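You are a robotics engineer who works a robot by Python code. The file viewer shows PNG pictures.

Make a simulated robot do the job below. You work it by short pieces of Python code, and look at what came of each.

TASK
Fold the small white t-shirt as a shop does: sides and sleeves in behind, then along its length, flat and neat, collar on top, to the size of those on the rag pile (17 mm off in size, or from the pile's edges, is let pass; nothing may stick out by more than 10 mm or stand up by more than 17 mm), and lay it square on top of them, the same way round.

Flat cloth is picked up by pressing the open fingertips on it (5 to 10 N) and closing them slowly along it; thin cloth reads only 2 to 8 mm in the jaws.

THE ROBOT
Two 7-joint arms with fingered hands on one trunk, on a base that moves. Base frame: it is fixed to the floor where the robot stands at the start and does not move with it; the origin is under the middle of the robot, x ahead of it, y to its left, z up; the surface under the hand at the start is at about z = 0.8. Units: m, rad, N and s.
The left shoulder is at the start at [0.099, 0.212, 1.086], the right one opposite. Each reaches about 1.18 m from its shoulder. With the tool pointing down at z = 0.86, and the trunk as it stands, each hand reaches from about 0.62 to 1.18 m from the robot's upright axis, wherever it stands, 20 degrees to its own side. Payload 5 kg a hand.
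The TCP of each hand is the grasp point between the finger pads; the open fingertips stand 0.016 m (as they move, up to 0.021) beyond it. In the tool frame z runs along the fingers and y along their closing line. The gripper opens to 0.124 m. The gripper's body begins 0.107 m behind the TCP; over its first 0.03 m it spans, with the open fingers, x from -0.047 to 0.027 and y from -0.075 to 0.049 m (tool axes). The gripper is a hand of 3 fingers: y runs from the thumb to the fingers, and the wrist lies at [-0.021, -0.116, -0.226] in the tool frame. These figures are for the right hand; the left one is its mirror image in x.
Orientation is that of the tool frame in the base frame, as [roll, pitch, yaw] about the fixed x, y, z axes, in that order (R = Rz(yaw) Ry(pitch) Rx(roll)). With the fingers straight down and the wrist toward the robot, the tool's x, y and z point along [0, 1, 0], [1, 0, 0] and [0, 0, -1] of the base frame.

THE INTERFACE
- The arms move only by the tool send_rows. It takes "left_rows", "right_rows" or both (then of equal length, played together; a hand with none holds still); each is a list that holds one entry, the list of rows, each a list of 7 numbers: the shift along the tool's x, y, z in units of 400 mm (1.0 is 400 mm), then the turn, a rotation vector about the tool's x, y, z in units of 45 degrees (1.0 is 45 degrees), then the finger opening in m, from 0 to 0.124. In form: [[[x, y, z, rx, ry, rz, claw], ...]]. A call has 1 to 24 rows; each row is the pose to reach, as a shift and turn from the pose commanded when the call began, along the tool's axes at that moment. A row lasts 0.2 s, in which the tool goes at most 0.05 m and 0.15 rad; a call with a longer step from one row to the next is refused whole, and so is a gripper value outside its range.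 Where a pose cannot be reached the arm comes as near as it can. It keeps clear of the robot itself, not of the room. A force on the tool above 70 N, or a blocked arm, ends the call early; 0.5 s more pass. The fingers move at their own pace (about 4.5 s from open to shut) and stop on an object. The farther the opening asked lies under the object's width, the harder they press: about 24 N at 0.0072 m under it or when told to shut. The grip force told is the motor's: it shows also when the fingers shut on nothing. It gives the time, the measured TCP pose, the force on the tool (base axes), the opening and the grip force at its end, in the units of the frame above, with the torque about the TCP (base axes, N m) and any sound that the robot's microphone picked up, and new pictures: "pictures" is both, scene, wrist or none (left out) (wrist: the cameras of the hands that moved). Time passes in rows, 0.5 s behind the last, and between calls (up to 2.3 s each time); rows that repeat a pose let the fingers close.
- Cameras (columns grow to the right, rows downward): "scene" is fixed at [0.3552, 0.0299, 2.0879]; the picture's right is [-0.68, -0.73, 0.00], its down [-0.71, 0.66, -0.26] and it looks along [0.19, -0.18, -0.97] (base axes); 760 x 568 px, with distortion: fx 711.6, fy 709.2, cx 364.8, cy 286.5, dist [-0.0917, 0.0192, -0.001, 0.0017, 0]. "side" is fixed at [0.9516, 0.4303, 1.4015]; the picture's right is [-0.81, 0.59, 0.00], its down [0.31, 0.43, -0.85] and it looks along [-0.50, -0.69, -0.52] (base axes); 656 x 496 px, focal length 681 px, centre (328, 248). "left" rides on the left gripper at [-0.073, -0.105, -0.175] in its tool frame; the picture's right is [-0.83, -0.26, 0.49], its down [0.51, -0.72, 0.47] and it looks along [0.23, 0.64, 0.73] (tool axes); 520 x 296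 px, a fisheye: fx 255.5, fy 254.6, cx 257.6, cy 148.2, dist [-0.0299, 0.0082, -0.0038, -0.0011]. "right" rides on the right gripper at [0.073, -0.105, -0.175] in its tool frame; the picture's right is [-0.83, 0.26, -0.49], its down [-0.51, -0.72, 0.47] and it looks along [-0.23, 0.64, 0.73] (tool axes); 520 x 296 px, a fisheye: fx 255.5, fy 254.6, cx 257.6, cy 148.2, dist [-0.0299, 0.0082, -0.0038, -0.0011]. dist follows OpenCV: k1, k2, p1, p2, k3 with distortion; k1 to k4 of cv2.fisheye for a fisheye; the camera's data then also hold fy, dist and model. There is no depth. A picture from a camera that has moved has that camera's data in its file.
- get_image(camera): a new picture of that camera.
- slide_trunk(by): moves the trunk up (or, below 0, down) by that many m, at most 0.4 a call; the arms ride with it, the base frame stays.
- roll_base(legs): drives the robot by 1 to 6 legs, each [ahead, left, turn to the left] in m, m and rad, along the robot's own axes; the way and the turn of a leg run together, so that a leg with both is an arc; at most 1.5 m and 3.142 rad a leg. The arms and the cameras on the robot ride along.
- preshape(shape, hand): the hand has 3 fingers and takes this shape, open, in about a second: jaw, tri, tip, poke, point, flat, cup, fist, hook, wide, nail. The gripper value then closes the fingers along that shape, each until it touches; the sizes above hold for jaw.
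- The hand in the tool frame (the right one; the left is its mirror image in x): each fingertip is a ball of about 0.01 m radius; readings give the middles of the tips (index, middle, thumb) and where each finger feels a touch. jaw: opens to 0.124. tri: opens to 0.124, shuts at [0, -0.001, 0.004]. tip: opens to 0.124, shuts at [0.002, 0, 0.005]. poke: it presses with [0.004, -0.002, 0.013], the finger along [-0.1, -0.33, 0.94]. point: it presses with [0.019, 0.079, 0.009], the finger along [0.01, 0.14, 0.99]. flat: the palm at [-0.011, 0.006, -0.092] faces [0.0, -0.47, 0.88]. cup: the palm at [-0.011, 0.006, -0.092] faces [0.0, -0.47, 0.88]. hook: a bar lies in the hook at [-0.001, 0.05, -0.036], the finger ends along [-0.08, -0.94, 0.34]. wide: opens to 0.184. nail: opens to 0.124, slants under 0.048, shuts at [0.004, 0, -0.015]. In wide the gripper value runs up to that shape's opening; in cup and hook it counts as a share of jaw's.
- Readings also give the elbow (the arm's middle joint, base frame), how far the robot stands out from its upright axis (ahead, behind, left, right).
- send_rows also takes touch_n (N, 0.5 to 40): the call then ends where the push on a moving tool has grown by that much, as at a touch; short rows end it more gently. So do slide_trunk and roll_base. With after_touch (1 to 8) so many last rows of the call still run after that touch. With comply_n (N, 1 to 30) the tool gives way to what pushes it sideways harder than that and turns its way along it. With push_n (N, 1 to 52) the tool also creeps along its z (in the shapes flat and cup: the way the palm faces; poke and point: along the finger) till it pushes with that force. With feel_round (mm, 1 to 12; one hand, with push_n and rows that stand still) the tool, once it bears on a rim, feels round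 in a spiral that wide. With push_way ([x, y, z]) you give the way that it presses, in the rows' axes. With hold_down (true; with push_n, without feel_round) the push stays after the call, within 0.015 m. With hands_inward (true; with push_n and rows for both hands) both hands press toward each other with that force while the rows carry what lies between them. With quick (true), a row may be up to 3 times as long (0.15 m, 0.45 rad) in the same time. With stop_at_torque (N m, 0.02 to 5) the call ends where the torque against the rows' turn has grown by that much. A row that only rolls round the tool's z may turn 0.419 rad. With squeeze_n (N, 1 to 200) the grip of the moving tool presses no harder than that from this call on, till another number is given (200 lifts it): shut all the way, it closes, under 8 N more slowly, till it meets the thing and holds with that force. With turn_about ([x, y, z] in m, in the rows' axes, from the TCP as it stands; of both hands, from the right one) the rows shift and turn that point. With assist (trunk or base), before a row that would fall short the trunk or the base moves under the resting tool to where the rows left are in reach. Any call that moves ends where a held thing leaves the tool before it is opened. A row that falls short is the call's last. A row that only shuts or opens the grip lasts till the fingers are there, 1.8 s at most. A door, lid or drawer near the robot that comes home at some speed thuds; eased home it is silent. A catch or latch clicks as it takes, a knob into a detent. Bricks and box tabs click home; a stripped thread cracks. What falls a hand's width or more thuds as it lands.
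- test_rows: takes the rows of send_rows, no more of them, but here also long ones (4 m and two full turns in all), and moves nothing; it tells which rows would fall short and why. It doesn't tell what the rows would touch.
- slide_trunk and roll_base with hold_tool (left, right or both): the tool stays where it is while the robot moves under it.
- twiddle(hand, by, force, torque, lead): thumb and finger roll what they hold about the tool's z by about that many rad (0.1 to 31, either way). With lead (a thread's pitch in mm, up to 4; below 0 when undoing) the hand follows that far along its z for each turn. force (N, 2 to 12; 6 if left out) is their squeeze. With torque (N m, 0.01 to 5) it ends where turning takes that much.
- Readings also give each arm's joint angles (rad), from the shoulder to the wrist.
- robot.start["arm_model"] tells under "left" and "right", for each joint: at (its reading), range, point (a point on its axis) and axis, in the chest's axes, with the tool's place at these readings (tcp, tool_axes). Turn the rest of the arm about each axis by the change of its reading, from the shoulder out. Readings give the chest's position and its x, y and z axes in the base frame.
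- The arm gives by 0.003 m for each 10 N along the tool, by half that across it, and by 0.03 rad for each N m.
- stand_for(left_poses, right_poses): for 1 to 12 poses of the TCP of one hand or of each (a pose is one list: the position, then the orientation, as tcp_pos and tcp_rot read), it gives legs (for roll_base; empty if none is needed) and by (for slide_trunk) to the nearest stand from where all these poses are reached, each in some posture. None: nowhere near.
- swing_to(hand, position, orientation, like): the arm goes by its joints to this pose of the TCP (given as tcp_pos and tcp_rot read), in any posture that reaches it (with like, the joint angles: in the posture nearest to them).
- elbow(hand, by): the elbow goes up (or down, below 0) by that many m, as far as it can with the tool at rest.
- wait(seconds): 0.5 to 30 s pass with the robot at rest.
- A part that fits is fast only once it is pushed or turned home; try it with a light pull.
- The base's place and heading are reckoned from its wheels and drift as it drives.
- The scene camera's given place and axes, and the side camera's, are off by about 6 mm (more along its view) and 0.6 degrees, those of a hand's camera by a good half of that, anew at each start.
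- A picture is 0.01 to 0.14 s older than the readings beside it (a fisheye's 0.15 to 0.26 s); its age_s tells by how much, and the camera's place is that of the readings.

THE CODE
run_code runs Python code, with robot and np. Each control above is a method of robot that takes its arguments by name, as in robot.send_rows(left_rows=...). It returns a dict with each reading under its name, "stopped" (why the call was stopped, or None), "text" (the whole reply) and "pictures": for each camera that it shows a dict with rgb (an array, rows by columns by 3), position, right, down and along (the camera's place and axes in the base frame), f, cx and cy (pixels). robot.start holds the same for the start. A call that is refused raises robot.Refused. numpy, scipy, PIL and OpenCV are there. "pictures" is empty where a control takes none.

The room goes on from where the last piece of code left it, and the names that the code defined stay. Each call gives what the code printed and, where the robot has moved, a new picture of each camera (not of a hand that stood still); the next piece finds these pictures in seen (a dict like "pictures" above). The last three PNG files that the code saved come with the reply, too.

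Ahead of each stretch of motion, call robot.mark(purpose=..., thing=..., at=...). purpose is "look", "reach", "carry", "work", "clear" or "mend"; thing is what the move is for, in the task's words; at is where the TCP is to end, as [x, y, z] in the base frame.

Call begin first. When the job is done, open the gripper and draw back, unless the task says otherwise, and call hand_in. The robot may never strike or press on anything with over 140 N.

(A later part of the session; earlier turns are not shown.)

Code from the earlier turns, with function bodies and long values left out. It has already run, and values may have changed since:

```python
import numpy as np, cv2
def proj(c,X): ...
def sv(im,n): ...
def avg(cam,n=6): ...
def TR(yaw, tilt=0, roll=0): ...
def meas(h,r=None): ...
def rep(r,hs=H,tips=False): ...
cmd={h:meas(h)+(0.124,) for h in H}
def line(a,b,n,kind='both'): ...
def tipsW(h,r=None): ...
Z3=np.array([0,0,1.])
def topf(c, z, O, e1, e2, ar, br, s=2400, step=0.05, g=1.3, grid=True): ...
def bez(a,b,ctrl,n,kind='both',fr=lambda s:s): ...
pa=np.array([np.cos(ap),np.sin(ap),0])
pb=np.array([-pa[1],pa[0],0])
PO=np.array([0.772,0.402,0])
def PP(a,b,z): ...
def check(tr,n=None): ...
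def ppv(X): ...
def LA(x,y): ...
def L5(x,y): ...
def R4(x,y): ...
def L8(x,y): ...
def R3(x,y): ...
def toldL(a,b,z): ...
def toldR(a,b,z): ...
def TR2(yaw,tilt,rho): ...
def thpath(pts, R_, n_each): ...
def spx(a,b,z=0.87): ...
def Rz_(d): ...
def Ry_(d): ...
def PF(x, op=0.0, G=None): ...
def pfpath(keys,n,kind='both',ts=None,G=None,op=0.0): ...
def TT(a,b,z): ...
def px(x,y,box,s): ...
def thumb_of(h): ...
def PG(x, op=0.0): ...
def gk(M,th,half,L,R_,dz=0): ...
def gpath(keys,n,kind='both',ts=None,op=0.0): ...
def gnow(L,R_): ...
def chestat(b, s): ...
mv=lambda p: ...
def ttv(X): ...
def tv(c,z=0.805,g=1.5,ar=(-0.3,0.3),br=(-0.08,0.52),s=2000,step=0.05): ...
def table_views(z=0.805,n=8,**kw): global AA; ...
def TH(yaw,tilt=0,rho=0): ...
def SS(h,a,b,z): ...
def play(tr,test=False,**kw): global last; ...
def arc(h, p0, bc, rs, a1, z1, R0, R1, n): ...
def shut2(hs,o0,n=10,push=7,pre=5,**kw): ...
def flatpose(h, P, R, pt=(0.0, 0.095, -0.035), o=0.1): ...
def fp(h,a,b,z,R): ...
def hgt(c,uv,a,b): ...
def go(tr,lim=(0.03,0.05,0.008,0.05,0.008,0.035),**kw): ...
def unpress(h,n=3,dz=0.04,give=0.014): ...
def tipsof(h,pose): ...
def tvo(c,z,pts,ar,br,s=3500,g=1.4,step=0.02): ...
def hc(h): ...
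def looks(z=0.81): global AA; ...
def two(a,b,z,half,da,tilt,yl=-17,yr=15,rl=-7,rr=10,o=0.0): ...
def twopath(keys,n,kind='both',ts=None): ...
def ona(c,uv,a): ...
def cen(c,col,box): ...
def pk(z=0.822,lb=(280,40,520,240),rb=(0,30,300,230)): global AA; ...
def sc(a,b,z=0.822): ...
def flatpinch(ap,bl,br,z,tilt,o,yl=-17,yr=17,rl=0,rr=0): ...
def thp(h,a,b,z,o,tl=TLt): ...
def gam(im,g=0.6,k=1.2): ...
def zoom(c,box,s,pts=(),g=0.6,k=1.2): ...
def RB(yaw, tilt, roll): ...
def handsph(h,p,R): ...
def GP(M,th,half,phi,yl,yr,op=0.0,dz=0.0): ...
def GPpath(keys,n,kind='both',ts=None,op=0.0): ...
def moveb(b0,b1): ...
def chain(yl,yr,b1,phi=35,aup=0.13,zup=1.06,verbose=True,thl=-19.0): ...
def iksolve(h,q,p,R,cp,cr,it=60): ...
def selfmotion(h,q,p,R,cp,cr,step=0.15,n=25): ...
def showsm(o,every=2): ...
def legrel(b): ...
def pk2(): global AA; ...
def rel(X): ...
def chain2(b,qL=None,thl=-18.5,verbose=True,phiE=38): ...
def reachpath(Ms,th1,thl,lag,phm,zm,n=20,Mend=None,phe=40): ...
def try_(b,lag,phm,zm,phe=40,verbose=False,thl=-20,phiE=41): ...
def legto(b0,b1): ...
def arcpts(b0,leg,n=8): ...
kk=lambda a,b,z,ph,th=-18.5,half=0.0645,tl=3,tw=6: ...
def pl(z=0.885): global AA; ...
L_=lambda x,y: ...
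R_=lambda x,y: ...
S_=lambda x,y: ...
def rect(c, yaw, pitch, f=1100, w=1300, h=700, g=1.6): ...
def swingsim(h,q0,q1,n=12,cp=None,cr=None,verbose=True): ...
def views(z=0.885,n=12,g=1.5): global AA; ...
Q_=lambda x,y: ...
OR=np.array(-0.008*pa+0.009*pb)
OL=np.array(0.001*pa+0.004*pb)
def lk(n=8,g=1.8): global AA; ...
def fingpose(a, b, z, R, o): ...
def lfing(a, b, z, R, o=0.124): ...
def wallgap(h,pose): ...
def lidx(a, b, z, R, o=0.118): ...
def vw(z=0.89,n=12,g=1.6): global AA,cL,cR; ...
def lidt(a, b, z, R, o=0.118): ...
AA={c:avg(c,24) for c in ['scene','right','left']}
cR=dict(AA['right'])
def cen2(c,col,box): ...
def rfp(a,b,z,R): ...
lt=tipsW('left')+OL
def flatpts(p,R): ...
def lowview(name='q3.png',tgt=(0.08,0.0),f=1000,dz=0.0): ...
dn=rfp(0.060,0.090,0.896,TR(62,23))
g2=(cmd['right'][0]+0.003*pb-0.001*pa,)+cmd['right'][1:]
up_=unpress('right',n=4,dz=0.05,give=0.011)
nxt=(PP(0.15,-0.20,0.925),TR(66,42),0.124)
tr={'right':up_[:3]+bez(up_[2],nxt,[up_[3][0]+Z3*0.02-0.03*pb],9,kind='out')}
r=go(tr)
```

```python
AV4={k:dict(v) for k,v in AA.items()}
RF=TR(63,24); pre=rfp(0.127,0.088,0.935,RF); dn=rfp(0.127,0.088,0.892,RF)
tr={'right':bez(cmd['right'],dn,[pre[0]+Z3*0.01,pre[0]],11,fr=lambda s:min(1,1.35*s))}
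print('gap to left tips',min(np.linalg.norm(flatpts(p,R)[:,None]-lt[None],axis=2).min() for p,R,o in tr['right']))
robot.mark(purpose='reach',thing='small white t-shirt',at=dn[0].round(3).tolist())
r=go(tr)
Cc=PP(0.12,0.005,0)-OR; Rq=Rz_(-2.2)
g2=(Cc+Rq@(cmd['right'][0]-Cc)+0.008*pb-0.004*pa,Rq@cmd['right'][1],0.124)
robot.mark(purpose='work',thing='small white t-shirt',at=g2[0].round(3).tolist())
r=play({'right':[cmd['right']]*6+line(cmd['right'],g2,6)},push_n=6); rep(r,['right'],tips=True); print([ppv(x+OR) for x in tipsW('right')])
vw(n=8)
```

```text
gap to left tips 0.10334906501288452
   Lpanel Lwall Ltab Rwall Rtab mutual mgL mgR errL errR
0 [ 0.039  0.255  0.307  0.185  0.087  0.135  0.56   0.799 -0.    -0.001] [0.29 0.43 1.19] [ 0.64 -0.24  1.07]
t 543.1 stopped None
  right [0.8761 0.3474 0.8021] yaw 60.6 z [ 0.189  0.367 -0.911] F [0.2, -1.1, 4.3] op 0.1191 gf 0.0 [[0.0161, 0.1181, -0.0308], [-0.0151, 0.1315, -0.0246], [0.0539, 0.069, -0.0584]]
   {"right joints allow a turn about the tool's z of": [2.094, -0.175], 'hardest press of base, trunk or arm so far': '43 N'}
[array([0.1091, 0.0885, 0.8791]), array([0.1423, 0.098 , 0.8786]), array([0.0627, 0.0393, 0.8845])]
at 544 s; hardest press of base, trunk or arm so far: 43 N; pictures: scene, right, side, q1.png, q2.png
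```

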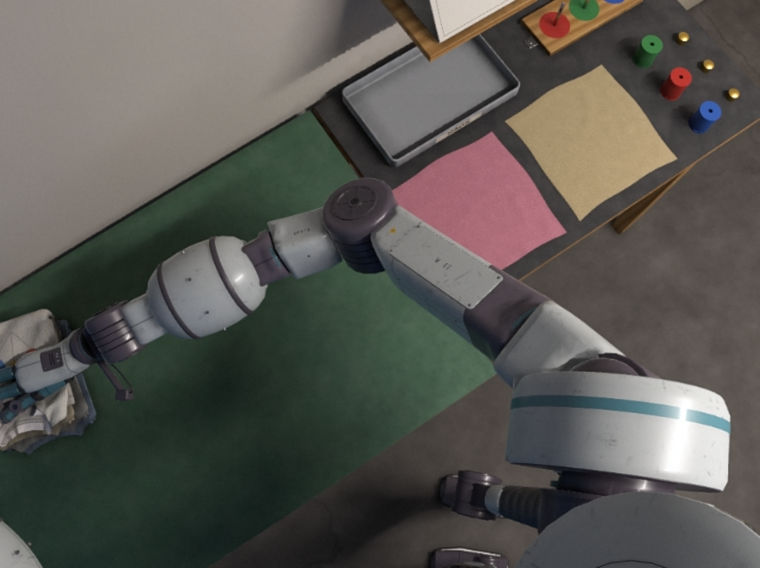

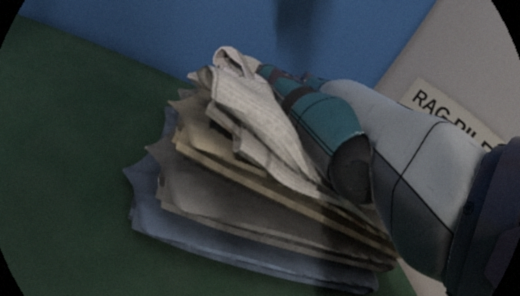

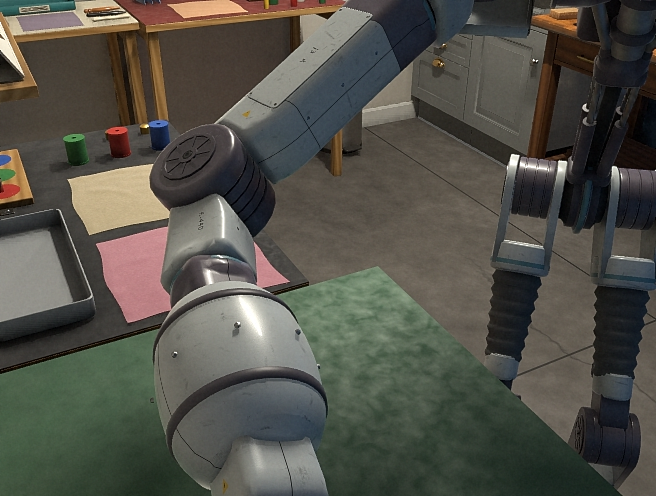

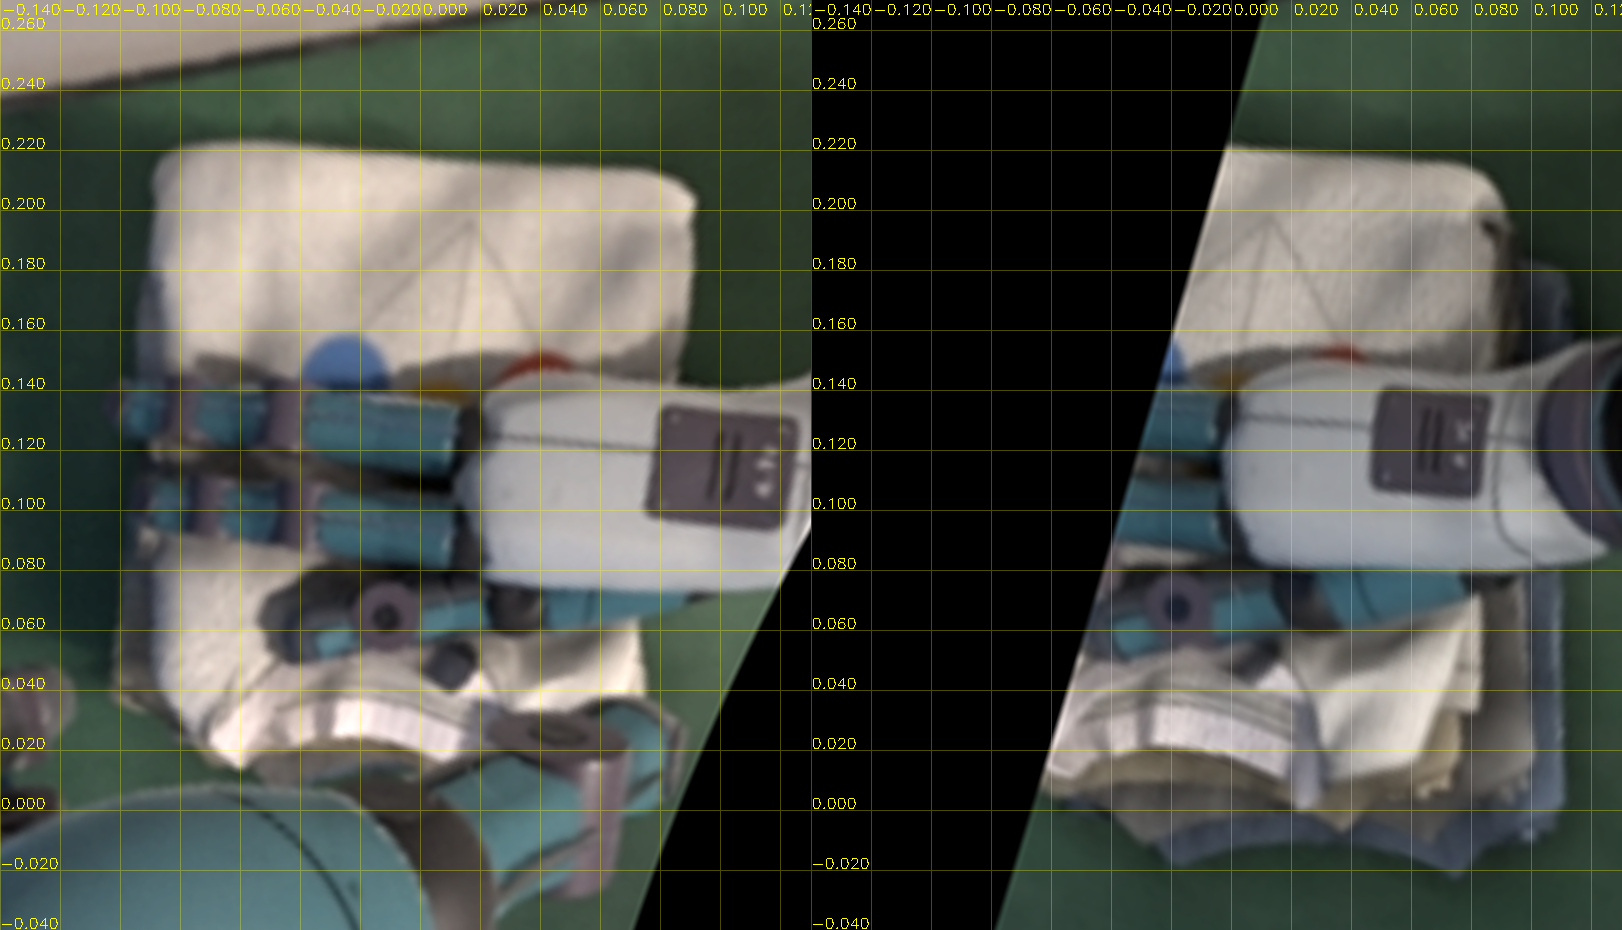

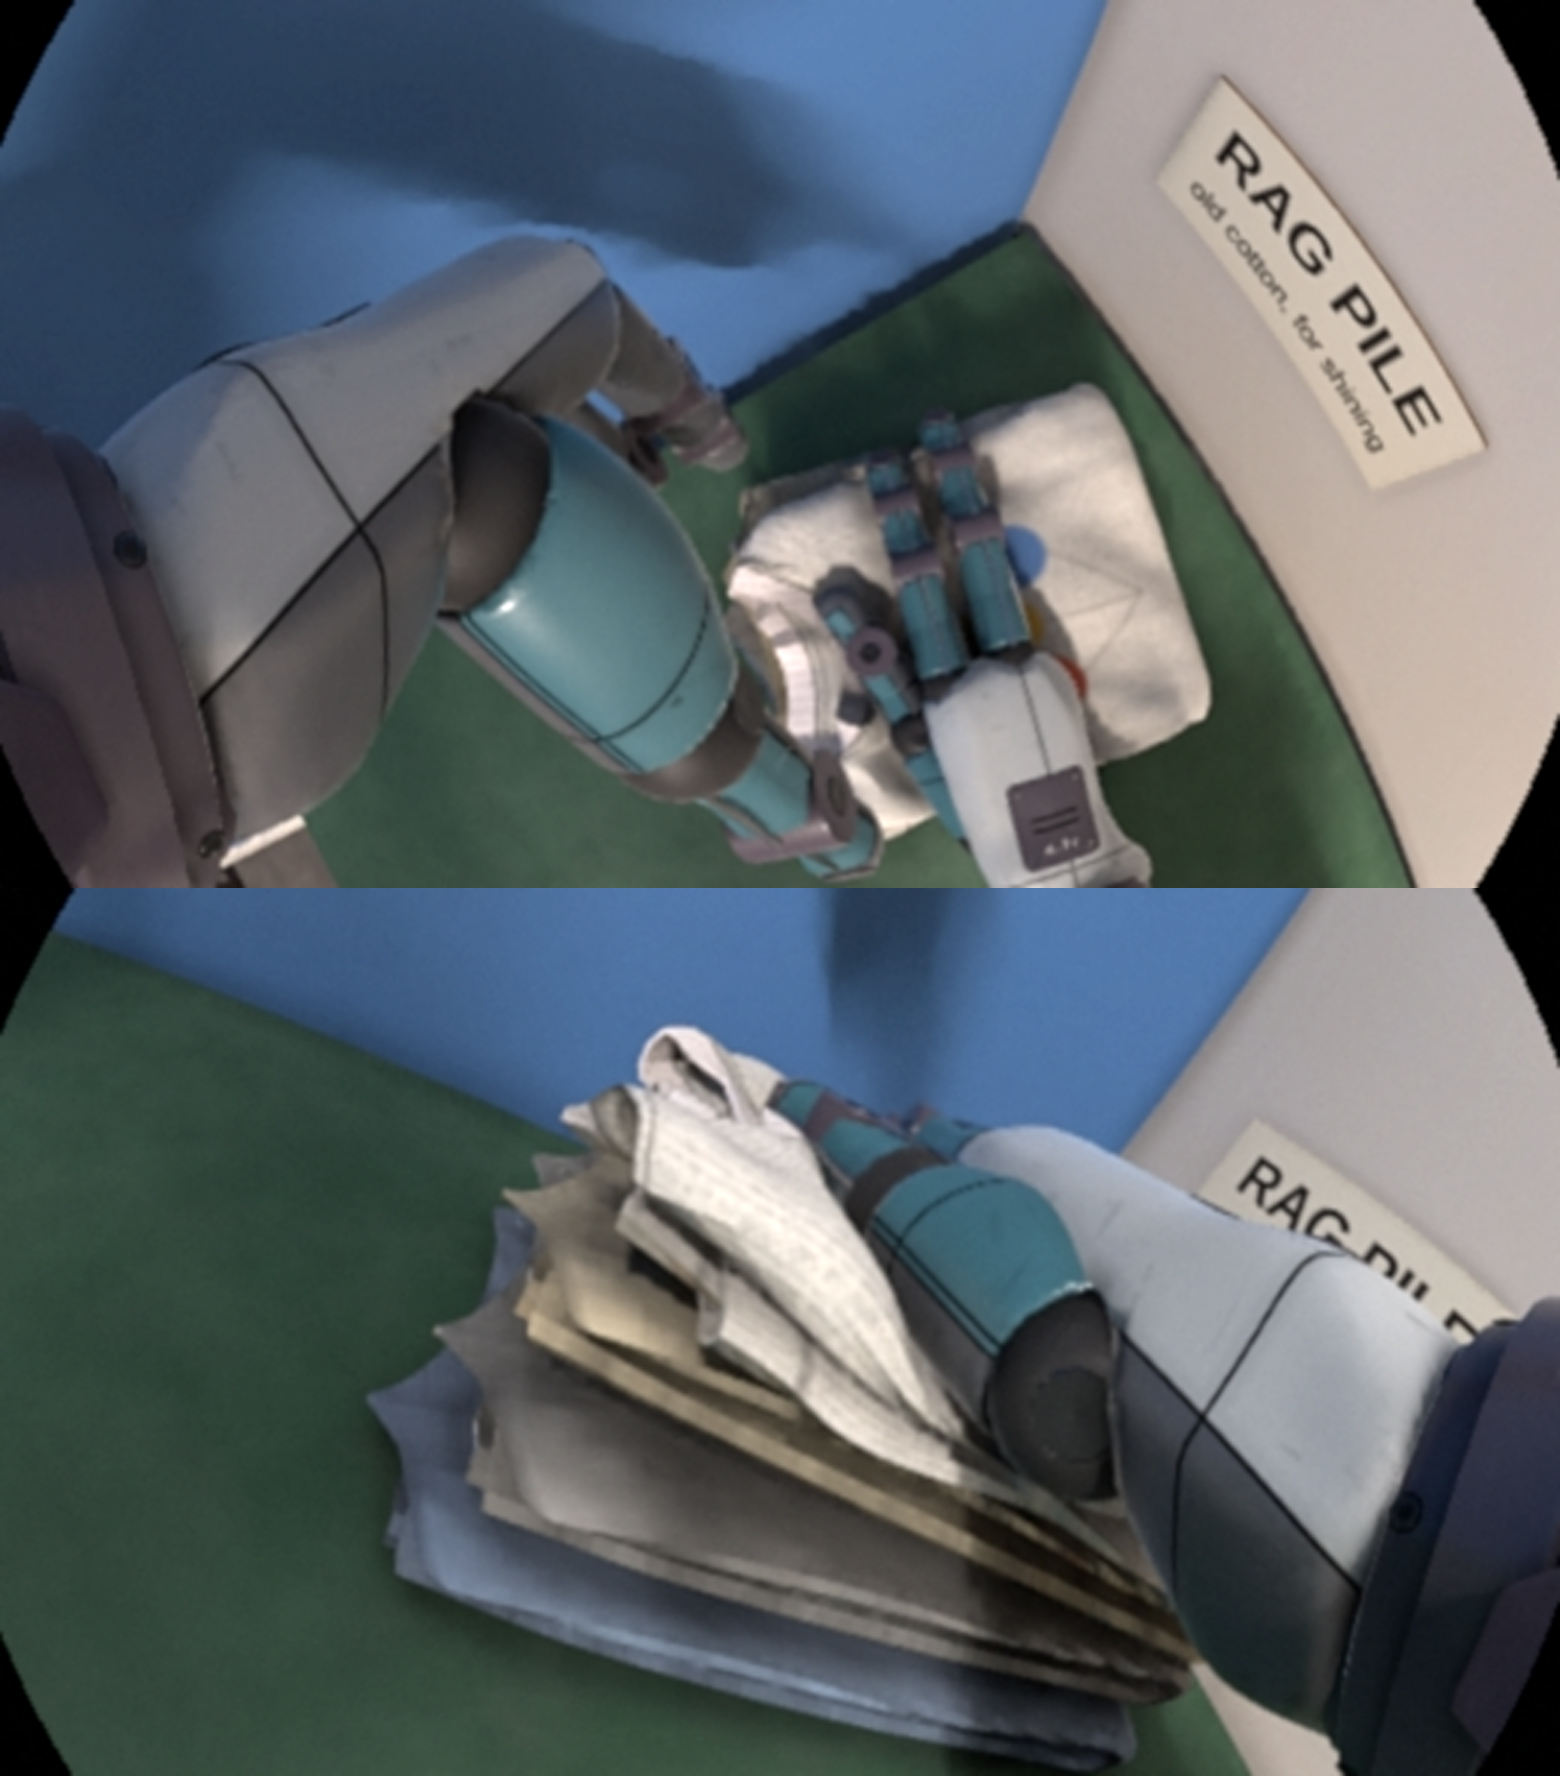

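```python
print(cmd)
print(meas('right'), meas('left'))
print(OL,OR)
```

```text
{'left': (array([0.8193, 0.4275, 1.0227]), array([[-0.9279,  0.3443,  0.1429],
       [ 0.2314,  0.8324, -0.5035],
       [-0.2924, -0.4342, -0.8521]]), 0.118), 'right': (array([0.8761, 0.3474, 0.8021]), array([[-0.8729,  0.4457,  0.1984],
       [ 0.4879,  0.7975,  0.355 ],
       [ 0.    ,  0.4067, -0.9135]]), np.float64(0.124))}
(array([0.8761, 0.3474, 0.8021]), array([[-0.8743,  0.447 ,  0.1892],
       [ 0.4852,  0.7936,  0.3672],
       [ 0.014 ,  0.4128, -0.9107]])) (array([0.8192, 0.4269, 1.0226]), array([[-0.9291,  0.3421,  0.1405],
       [ 0.2309,  0.8334, -0.5021],
       [-0.2888, -0.4341, -0.8533]]))
[0.0023 0.0034 0.    ] [-0.0045  0.0112  0.    ]
at 544 s; hardest press of base, trunk or arm so far: 43 N; pictures: none, as the robot has not moved
```

```python
h='right'
up=unpress(h,n=4,dz=0.055,give=0.002)
end=(PP(0.15,-0.20,0.925),TR(66,42),0.124)
path=bez(up[-1],end,[up[-1][0]+Z3*0.06,end[0]+Z3*0.03],12)
print(ppv(up[-1][0]))
tr={h:up+path}
print(check(tr))
robot.mark(purpose='clear',thing='small white t-shirt',at=list(map(float,end[0])))
r=go(tr); rep()
vw(0.89); V=lowview()
```

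```text
[ 0.1164 -0.0165  0.8551]
   Lpanel Lwall Ltab Rwall Rtab mutual mgL mgR errL errR
0 [ 0.039  0.255  0.307  0.189  0.084  0.117  0.559  0.744 -0.    -0.002] [0.29 0.43 1.19] [ 0.58 -0.46  1.09]
[ 0.0391  0.2548  0.3068  0.1888  0.084   0.1171  0.5595  0.7439 -0.     -0.0016]
   Lpanel Lwall Ltab Rwall Rtab mutual mgL mgR errL errR
0 [ 0.039  0.255  0.307  0.189  0.084  0.117  0.559  0.744 -0.    -0.002] [0.29 0.43 1.19] [ 0.58 -0.46  1.09]
Traceback (most recent call last):
  File "code268", line 9, in <module>
    r=go(tr); rep()
              ~~~^^
TypeError: rep() missing 1 required positional argument: 'r'
at 547 s; hardest press of base, trunk or arm so far: 43 N; pictures: scene, right, side
```

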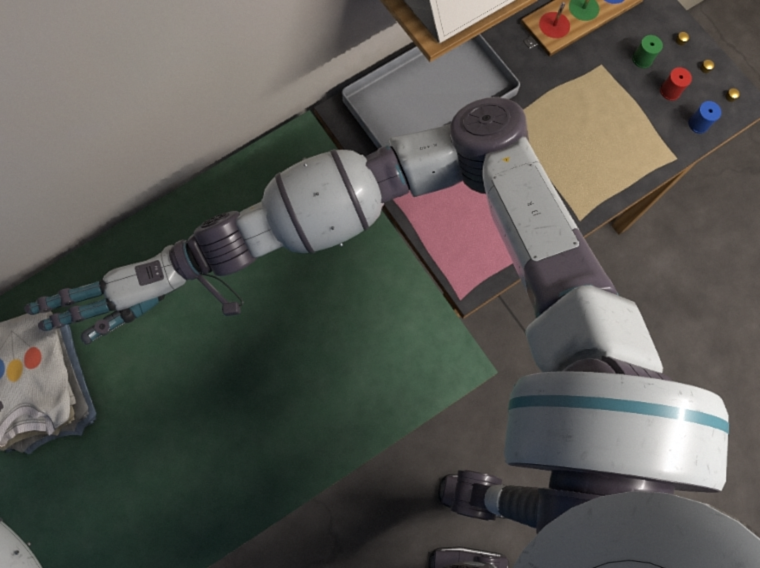

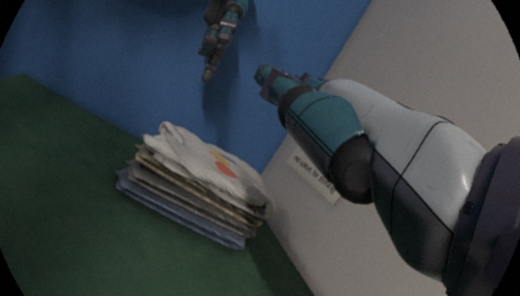

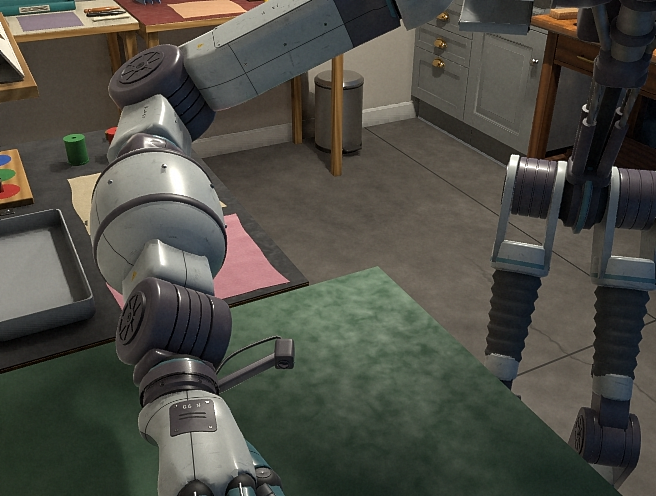

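```python
rep(r)
vw(0.89); V=lowview()
```

```text
t 547.5 stopped None
  left [0.8195 0.4274 1.0222] yaw 67.7 z [ 0.14  -0.502 -0.853] F [0.9, -0.7, -2.0] op 0.1126 gf 0.0 
  right [0.8468 0.1631 0.925 ] yaw 65.4 z [ 0.264  0.612 -0.745] F [0.0, 0.0, 0.3] op 0.0 gf 0.0 
   {"right joints allow a turn about the tool's z of": [3.316, -4.712], 'hardest press of base, trunk or arm so far': '43 N'}
right cam [ 0.0554 -0.3782  0.9851] 14.8
at 547 s; hardest press of base, trunk or arm so far: 43 N; pictures: q1.png, q2.png, q3.png
```

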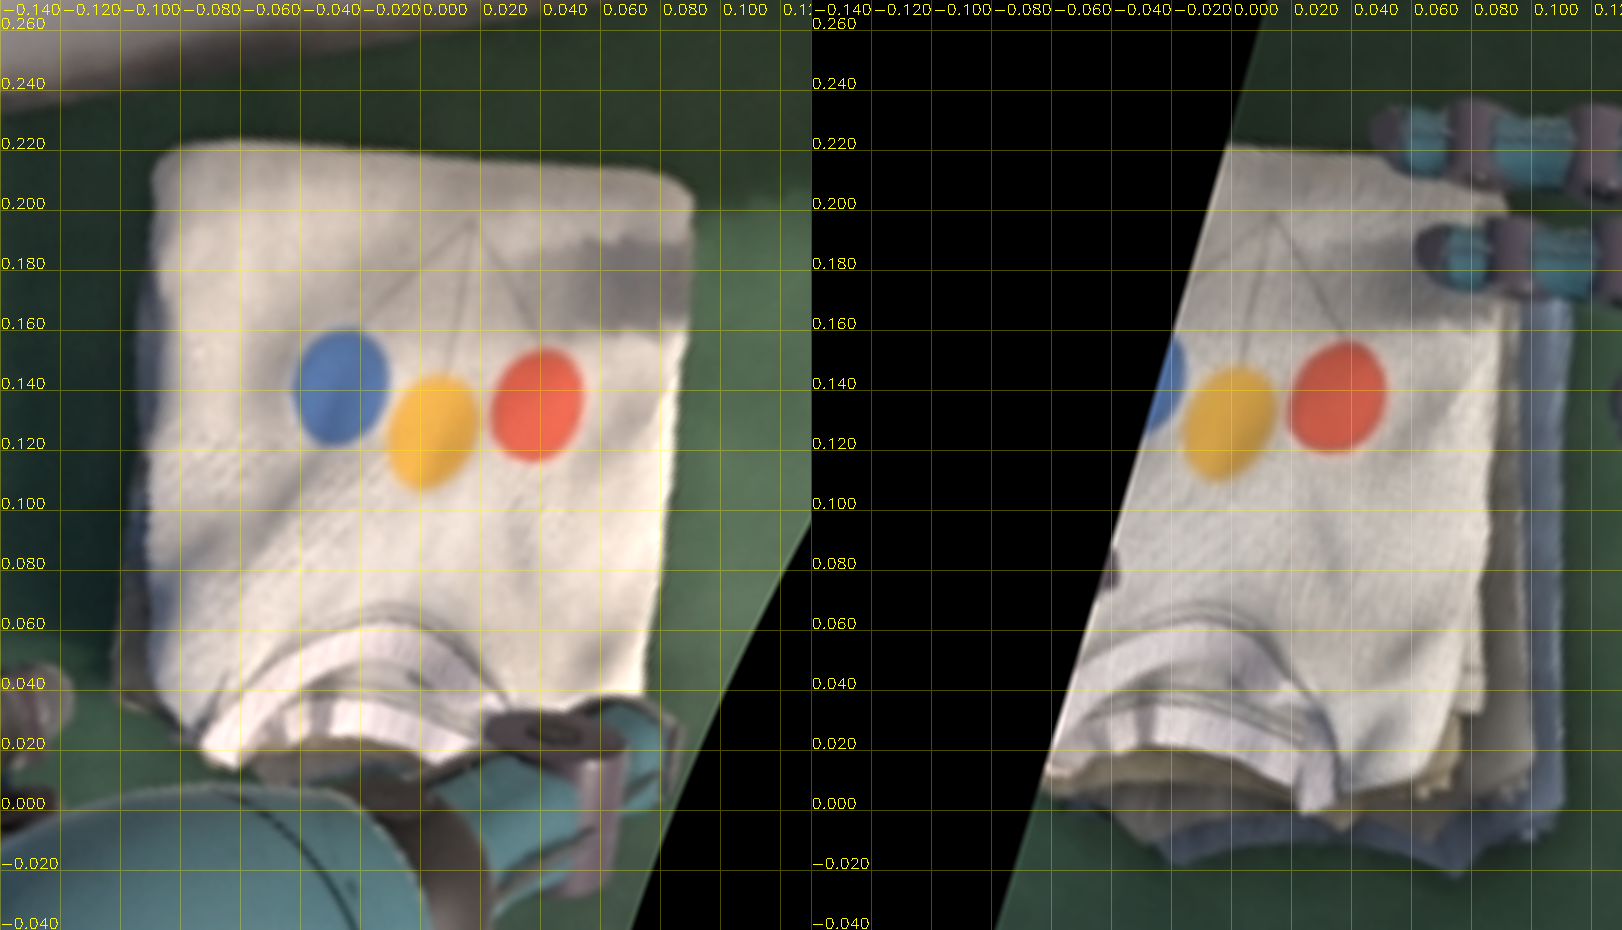

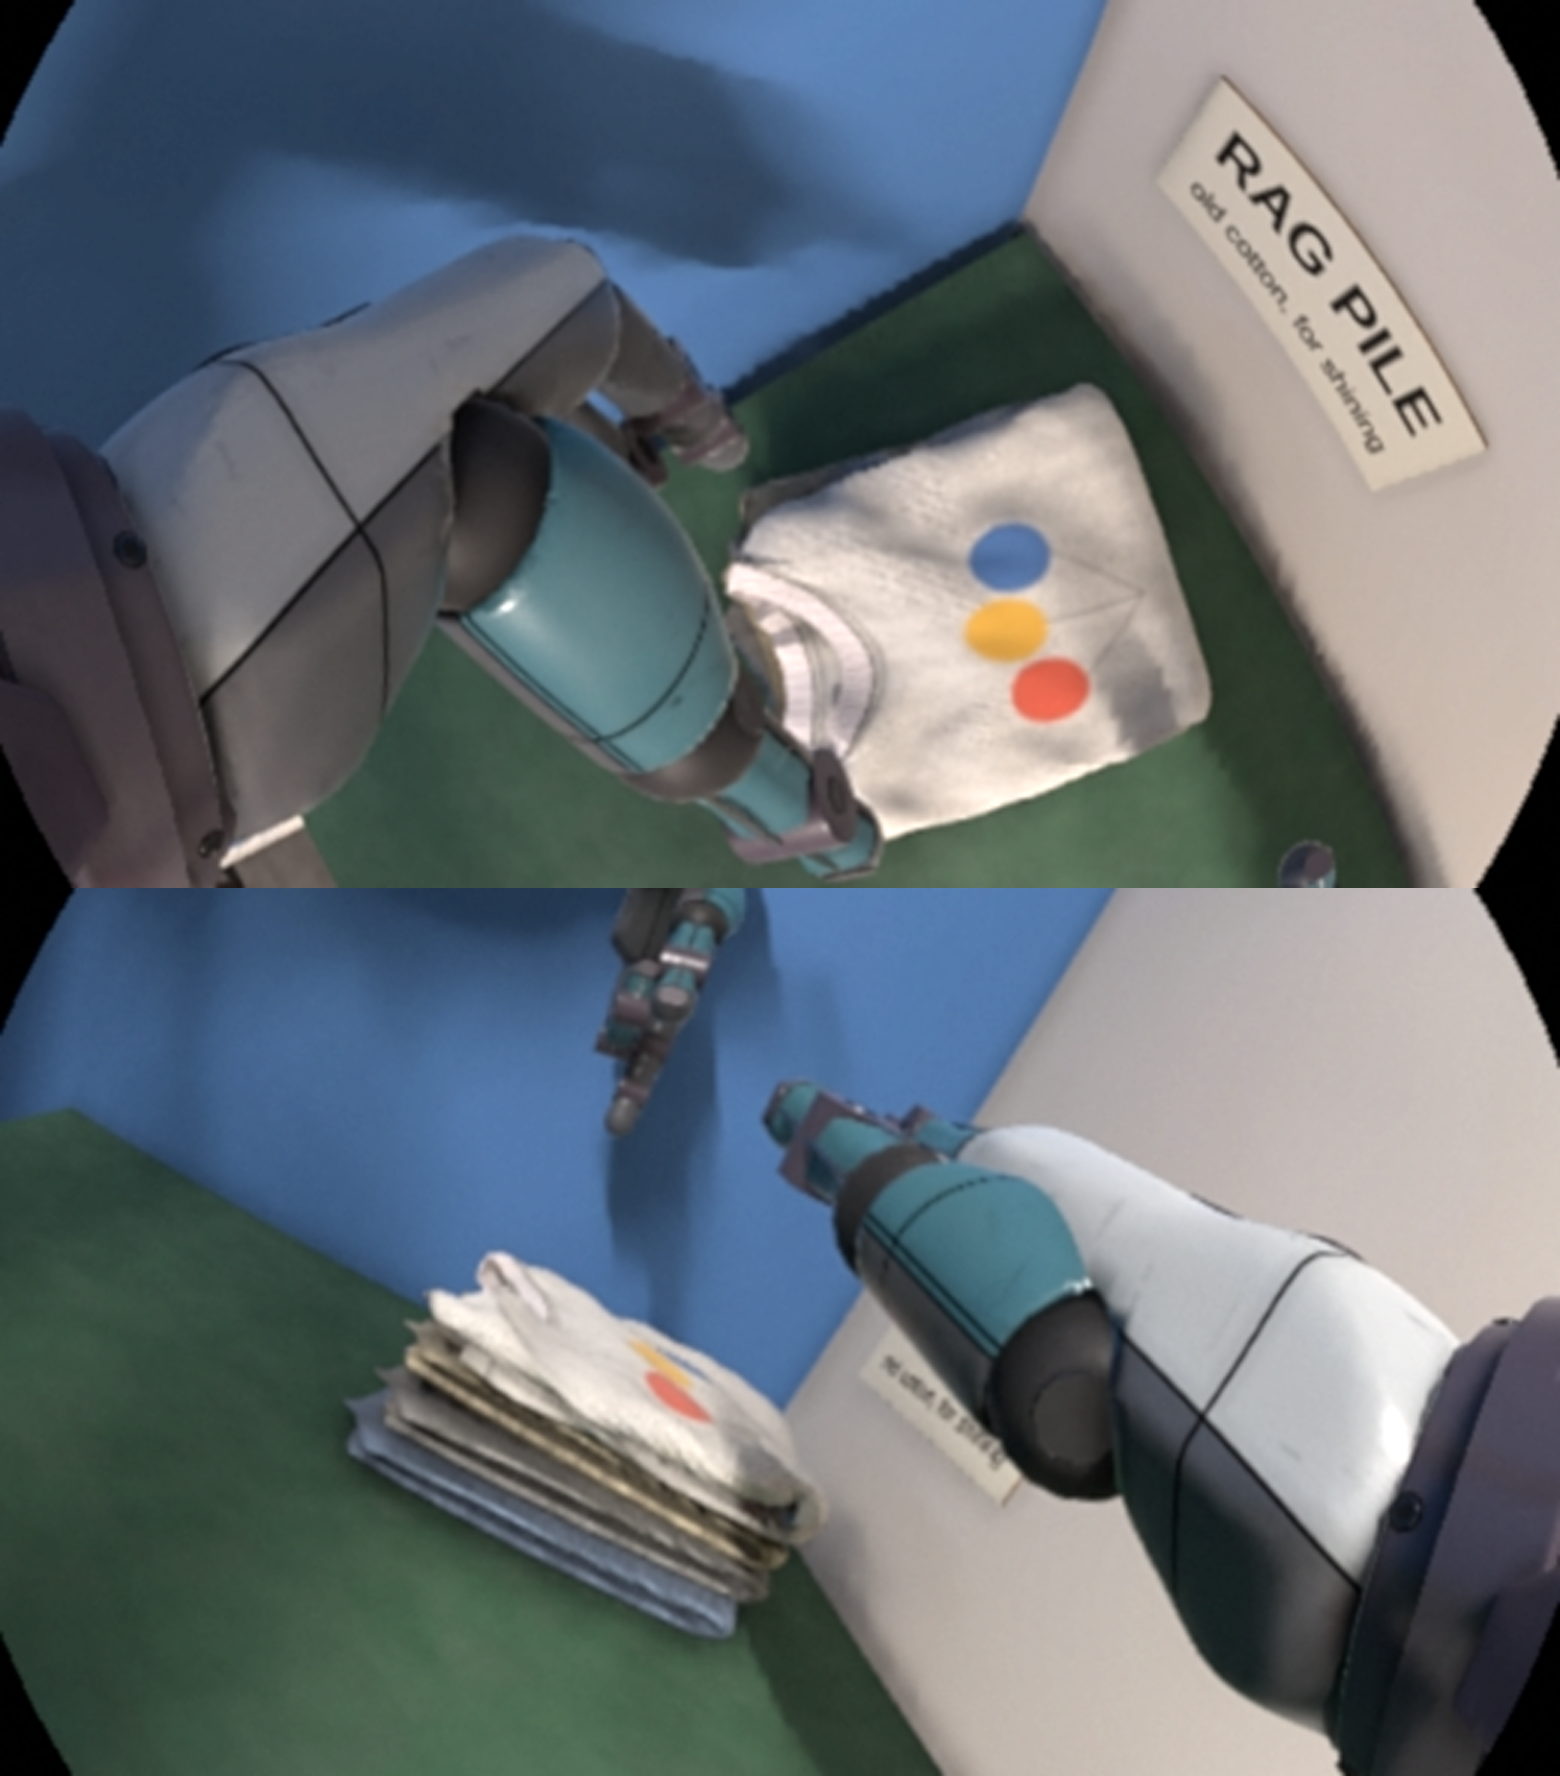

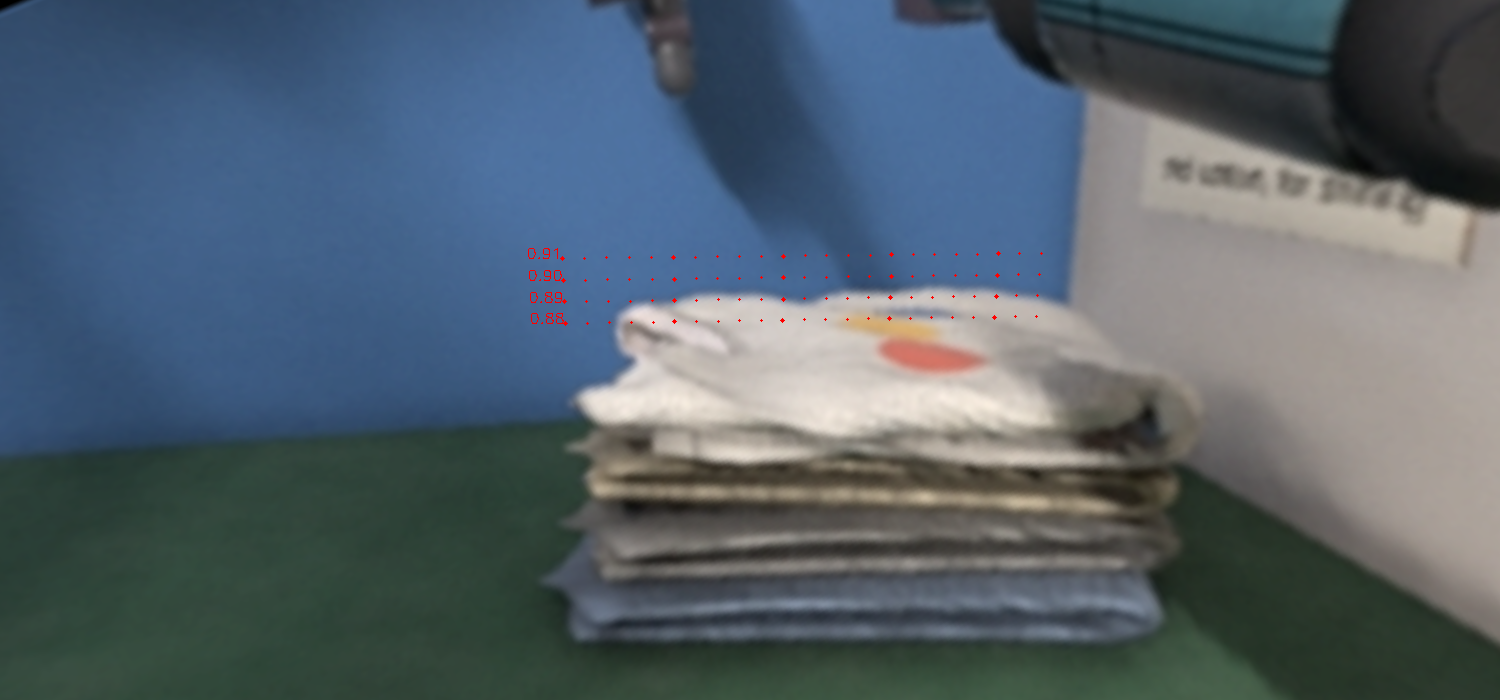

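```python
AA={c:avg(c,24) for c in ['scene','right','left']}
cL=dict(AA['left']); cL['position']=cL['position']+OL; cR=dict(AA['right']); cR['position']=cR['position']+OR
print(ppv(cL['position']),ppv(cR['position']),ppv(AA['scene']['position']))
sv(np.hstack([topf(AA['scene'],z_,PO,-pb,pa,(0.0,0.12),(-0.03,0.24),s=4500,step=0.01,g=1.3) for z_ in (0.885,0.872,0.858)]),'q1.png')
d=PP(0.11,-0.08,0.87)-cR['position']; yaw_=np.degrees(np.arctan2(d@pb,d@pa)); pit=np.degrees(np.arctan2(-d[2],np.hypot(d[0],d[1])))
V=rect(cR,yaw_,pit,f=1800,w=1600,h=900,g=1.3); sv(V['rgb'],'q2.png')
```

```text
[0.0498 0.0309 1.2384] [ 0.0554 -0.3782  0.9851] [-0.2678 -0.4904  2.0879]
at 547 s; hardest press of base, trunk or arm so far: 43 N; pictures: q1.png, q2.png
```

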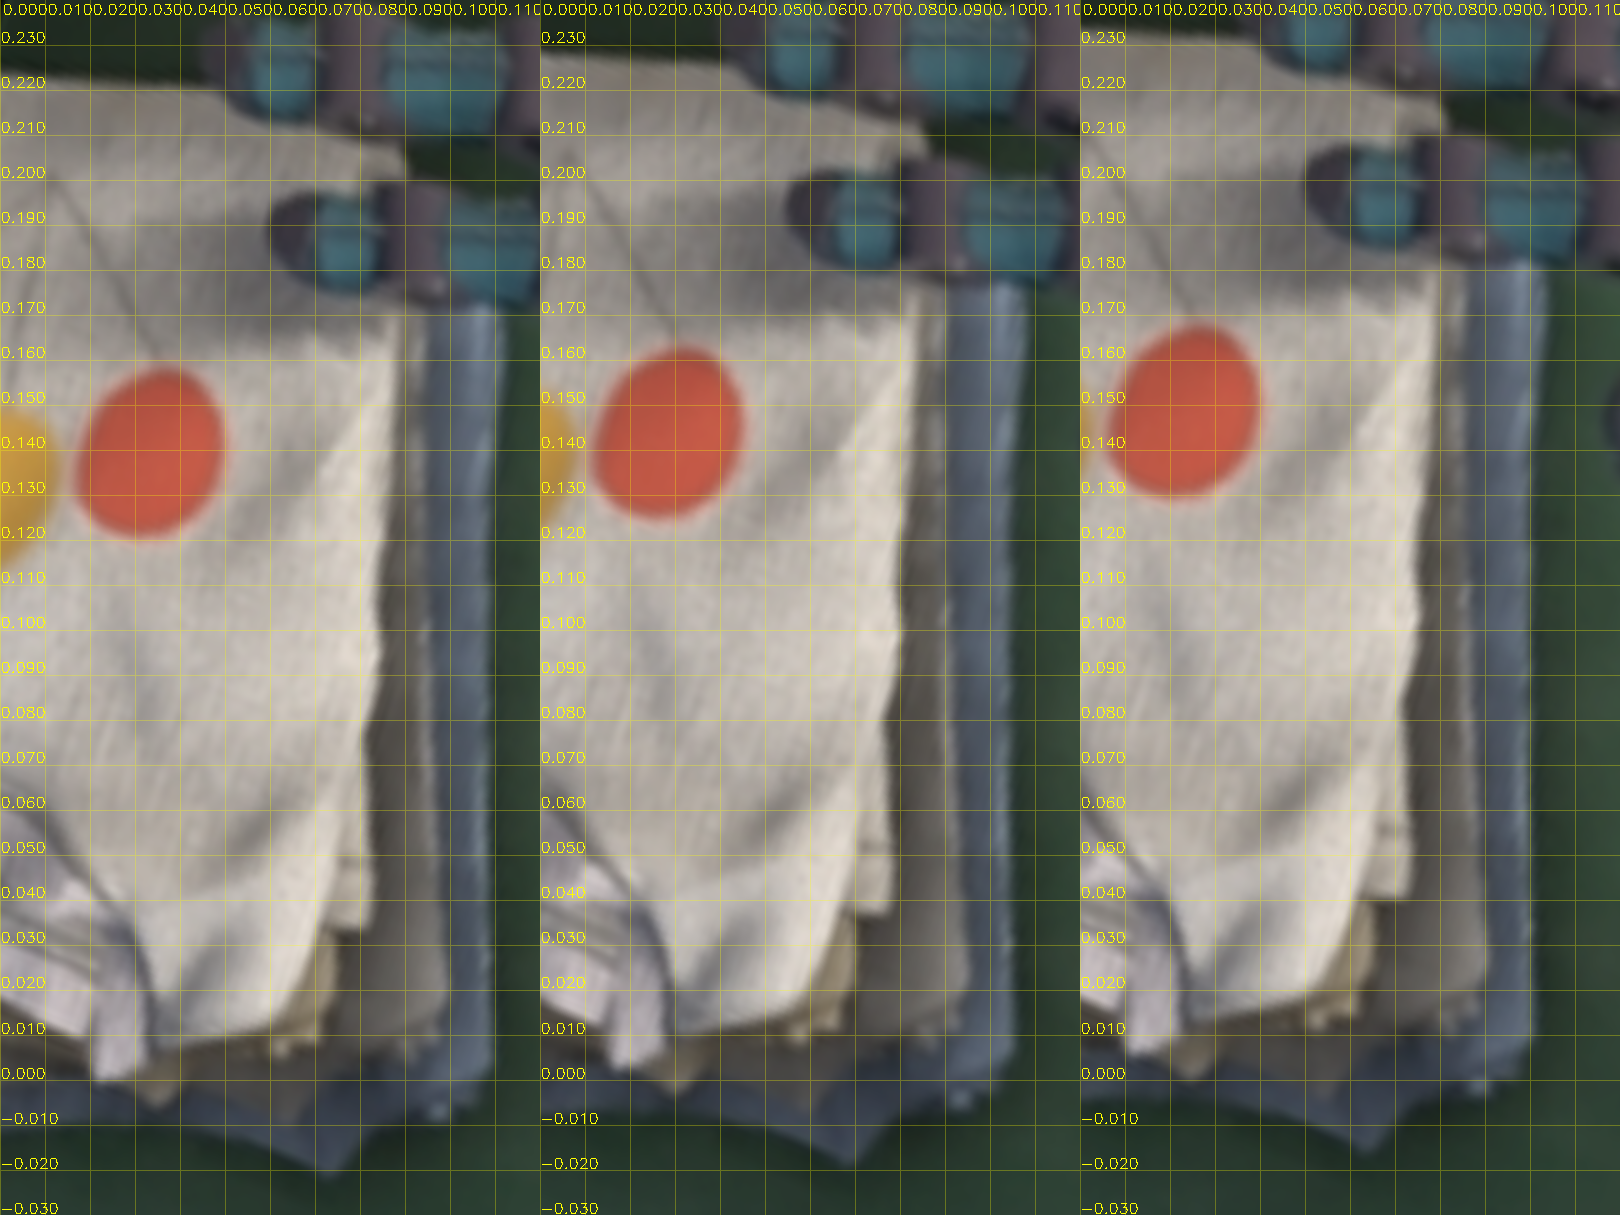

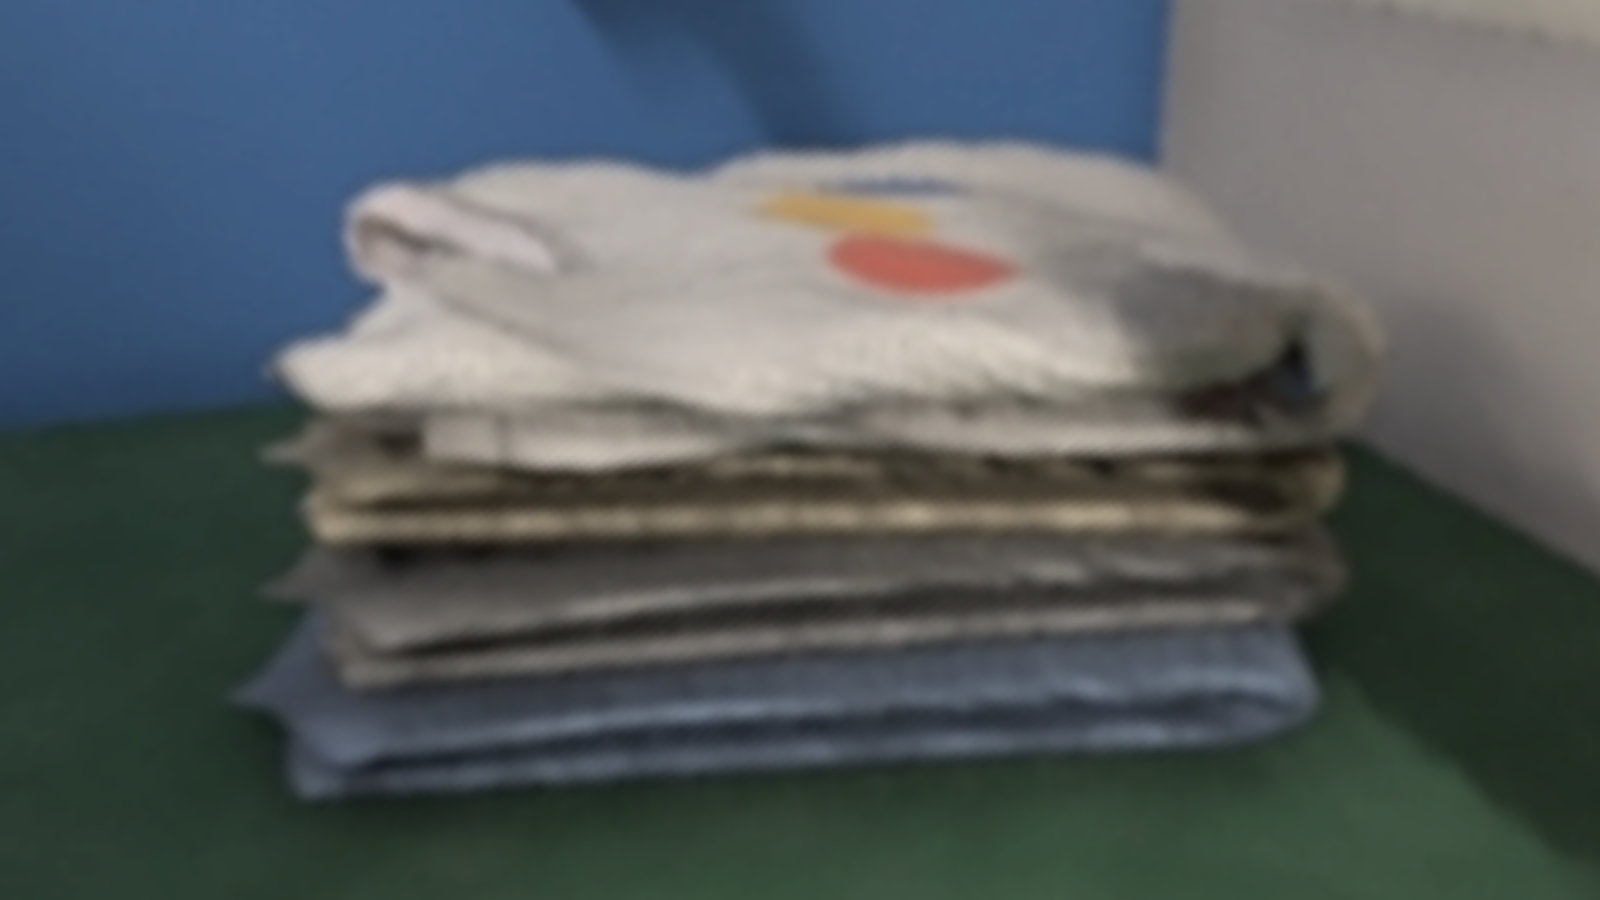

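```python
def ovl(V,pts,col,txt=None):
    pass
# left-cam top view coordinates (x=-b, a) at z=0.89 -> rays -> drawn in the right-cam view for several heights
feats={'Ltip':(-0.068,0.017),'colB':(-0.010,0.062),'colIn':(-0.010,0.048),'colL':(-0.05,0.045),'colR':(0.022,0.040),'blue':(-0.0265,0.141),'yel':(0.004,0.126),'red':(0.039,0.135),'Lsh':(-0.086,0.04),'farL':(-0.082,0.218),'farR':(0.088,0.206),'back':(-0.02,0.025)}
im=V['rgb'].copy()
for k,(x,a) in feats.items():
    P0=PP(a,-x,0.89); d=P0-cL['position']
    for z_ in (0.87,0.88,0.89,0.90,0.91):
        X=cL['position']+d*(z_-cL['position'][2])/d[2]+0.0035*pb
        p=proj(V,X)[0].astype(int); cv2.circle(im,tuple(p),4 if z_==0.89 else 2,(255,0,0),-1)
    cv2.putText(im,k,(p[0]-15,p[1]-8),0,0.5,(255,255,0),1)
sv(im,'q2.png')
sv(np.hstack([topf(c,0.89,PO,-pb,pa,(-0.12,0.10),(-0.02,0.10),s=4000,step=0.02,g=g_) for c,g_ in ((cL,1.3),(AA['scene'],1.25))]),'q1.png')
```

```text
at 547 s; hardest press of base, trunk or arm so far: 43 N; pictures: q2.png, q1.png
```

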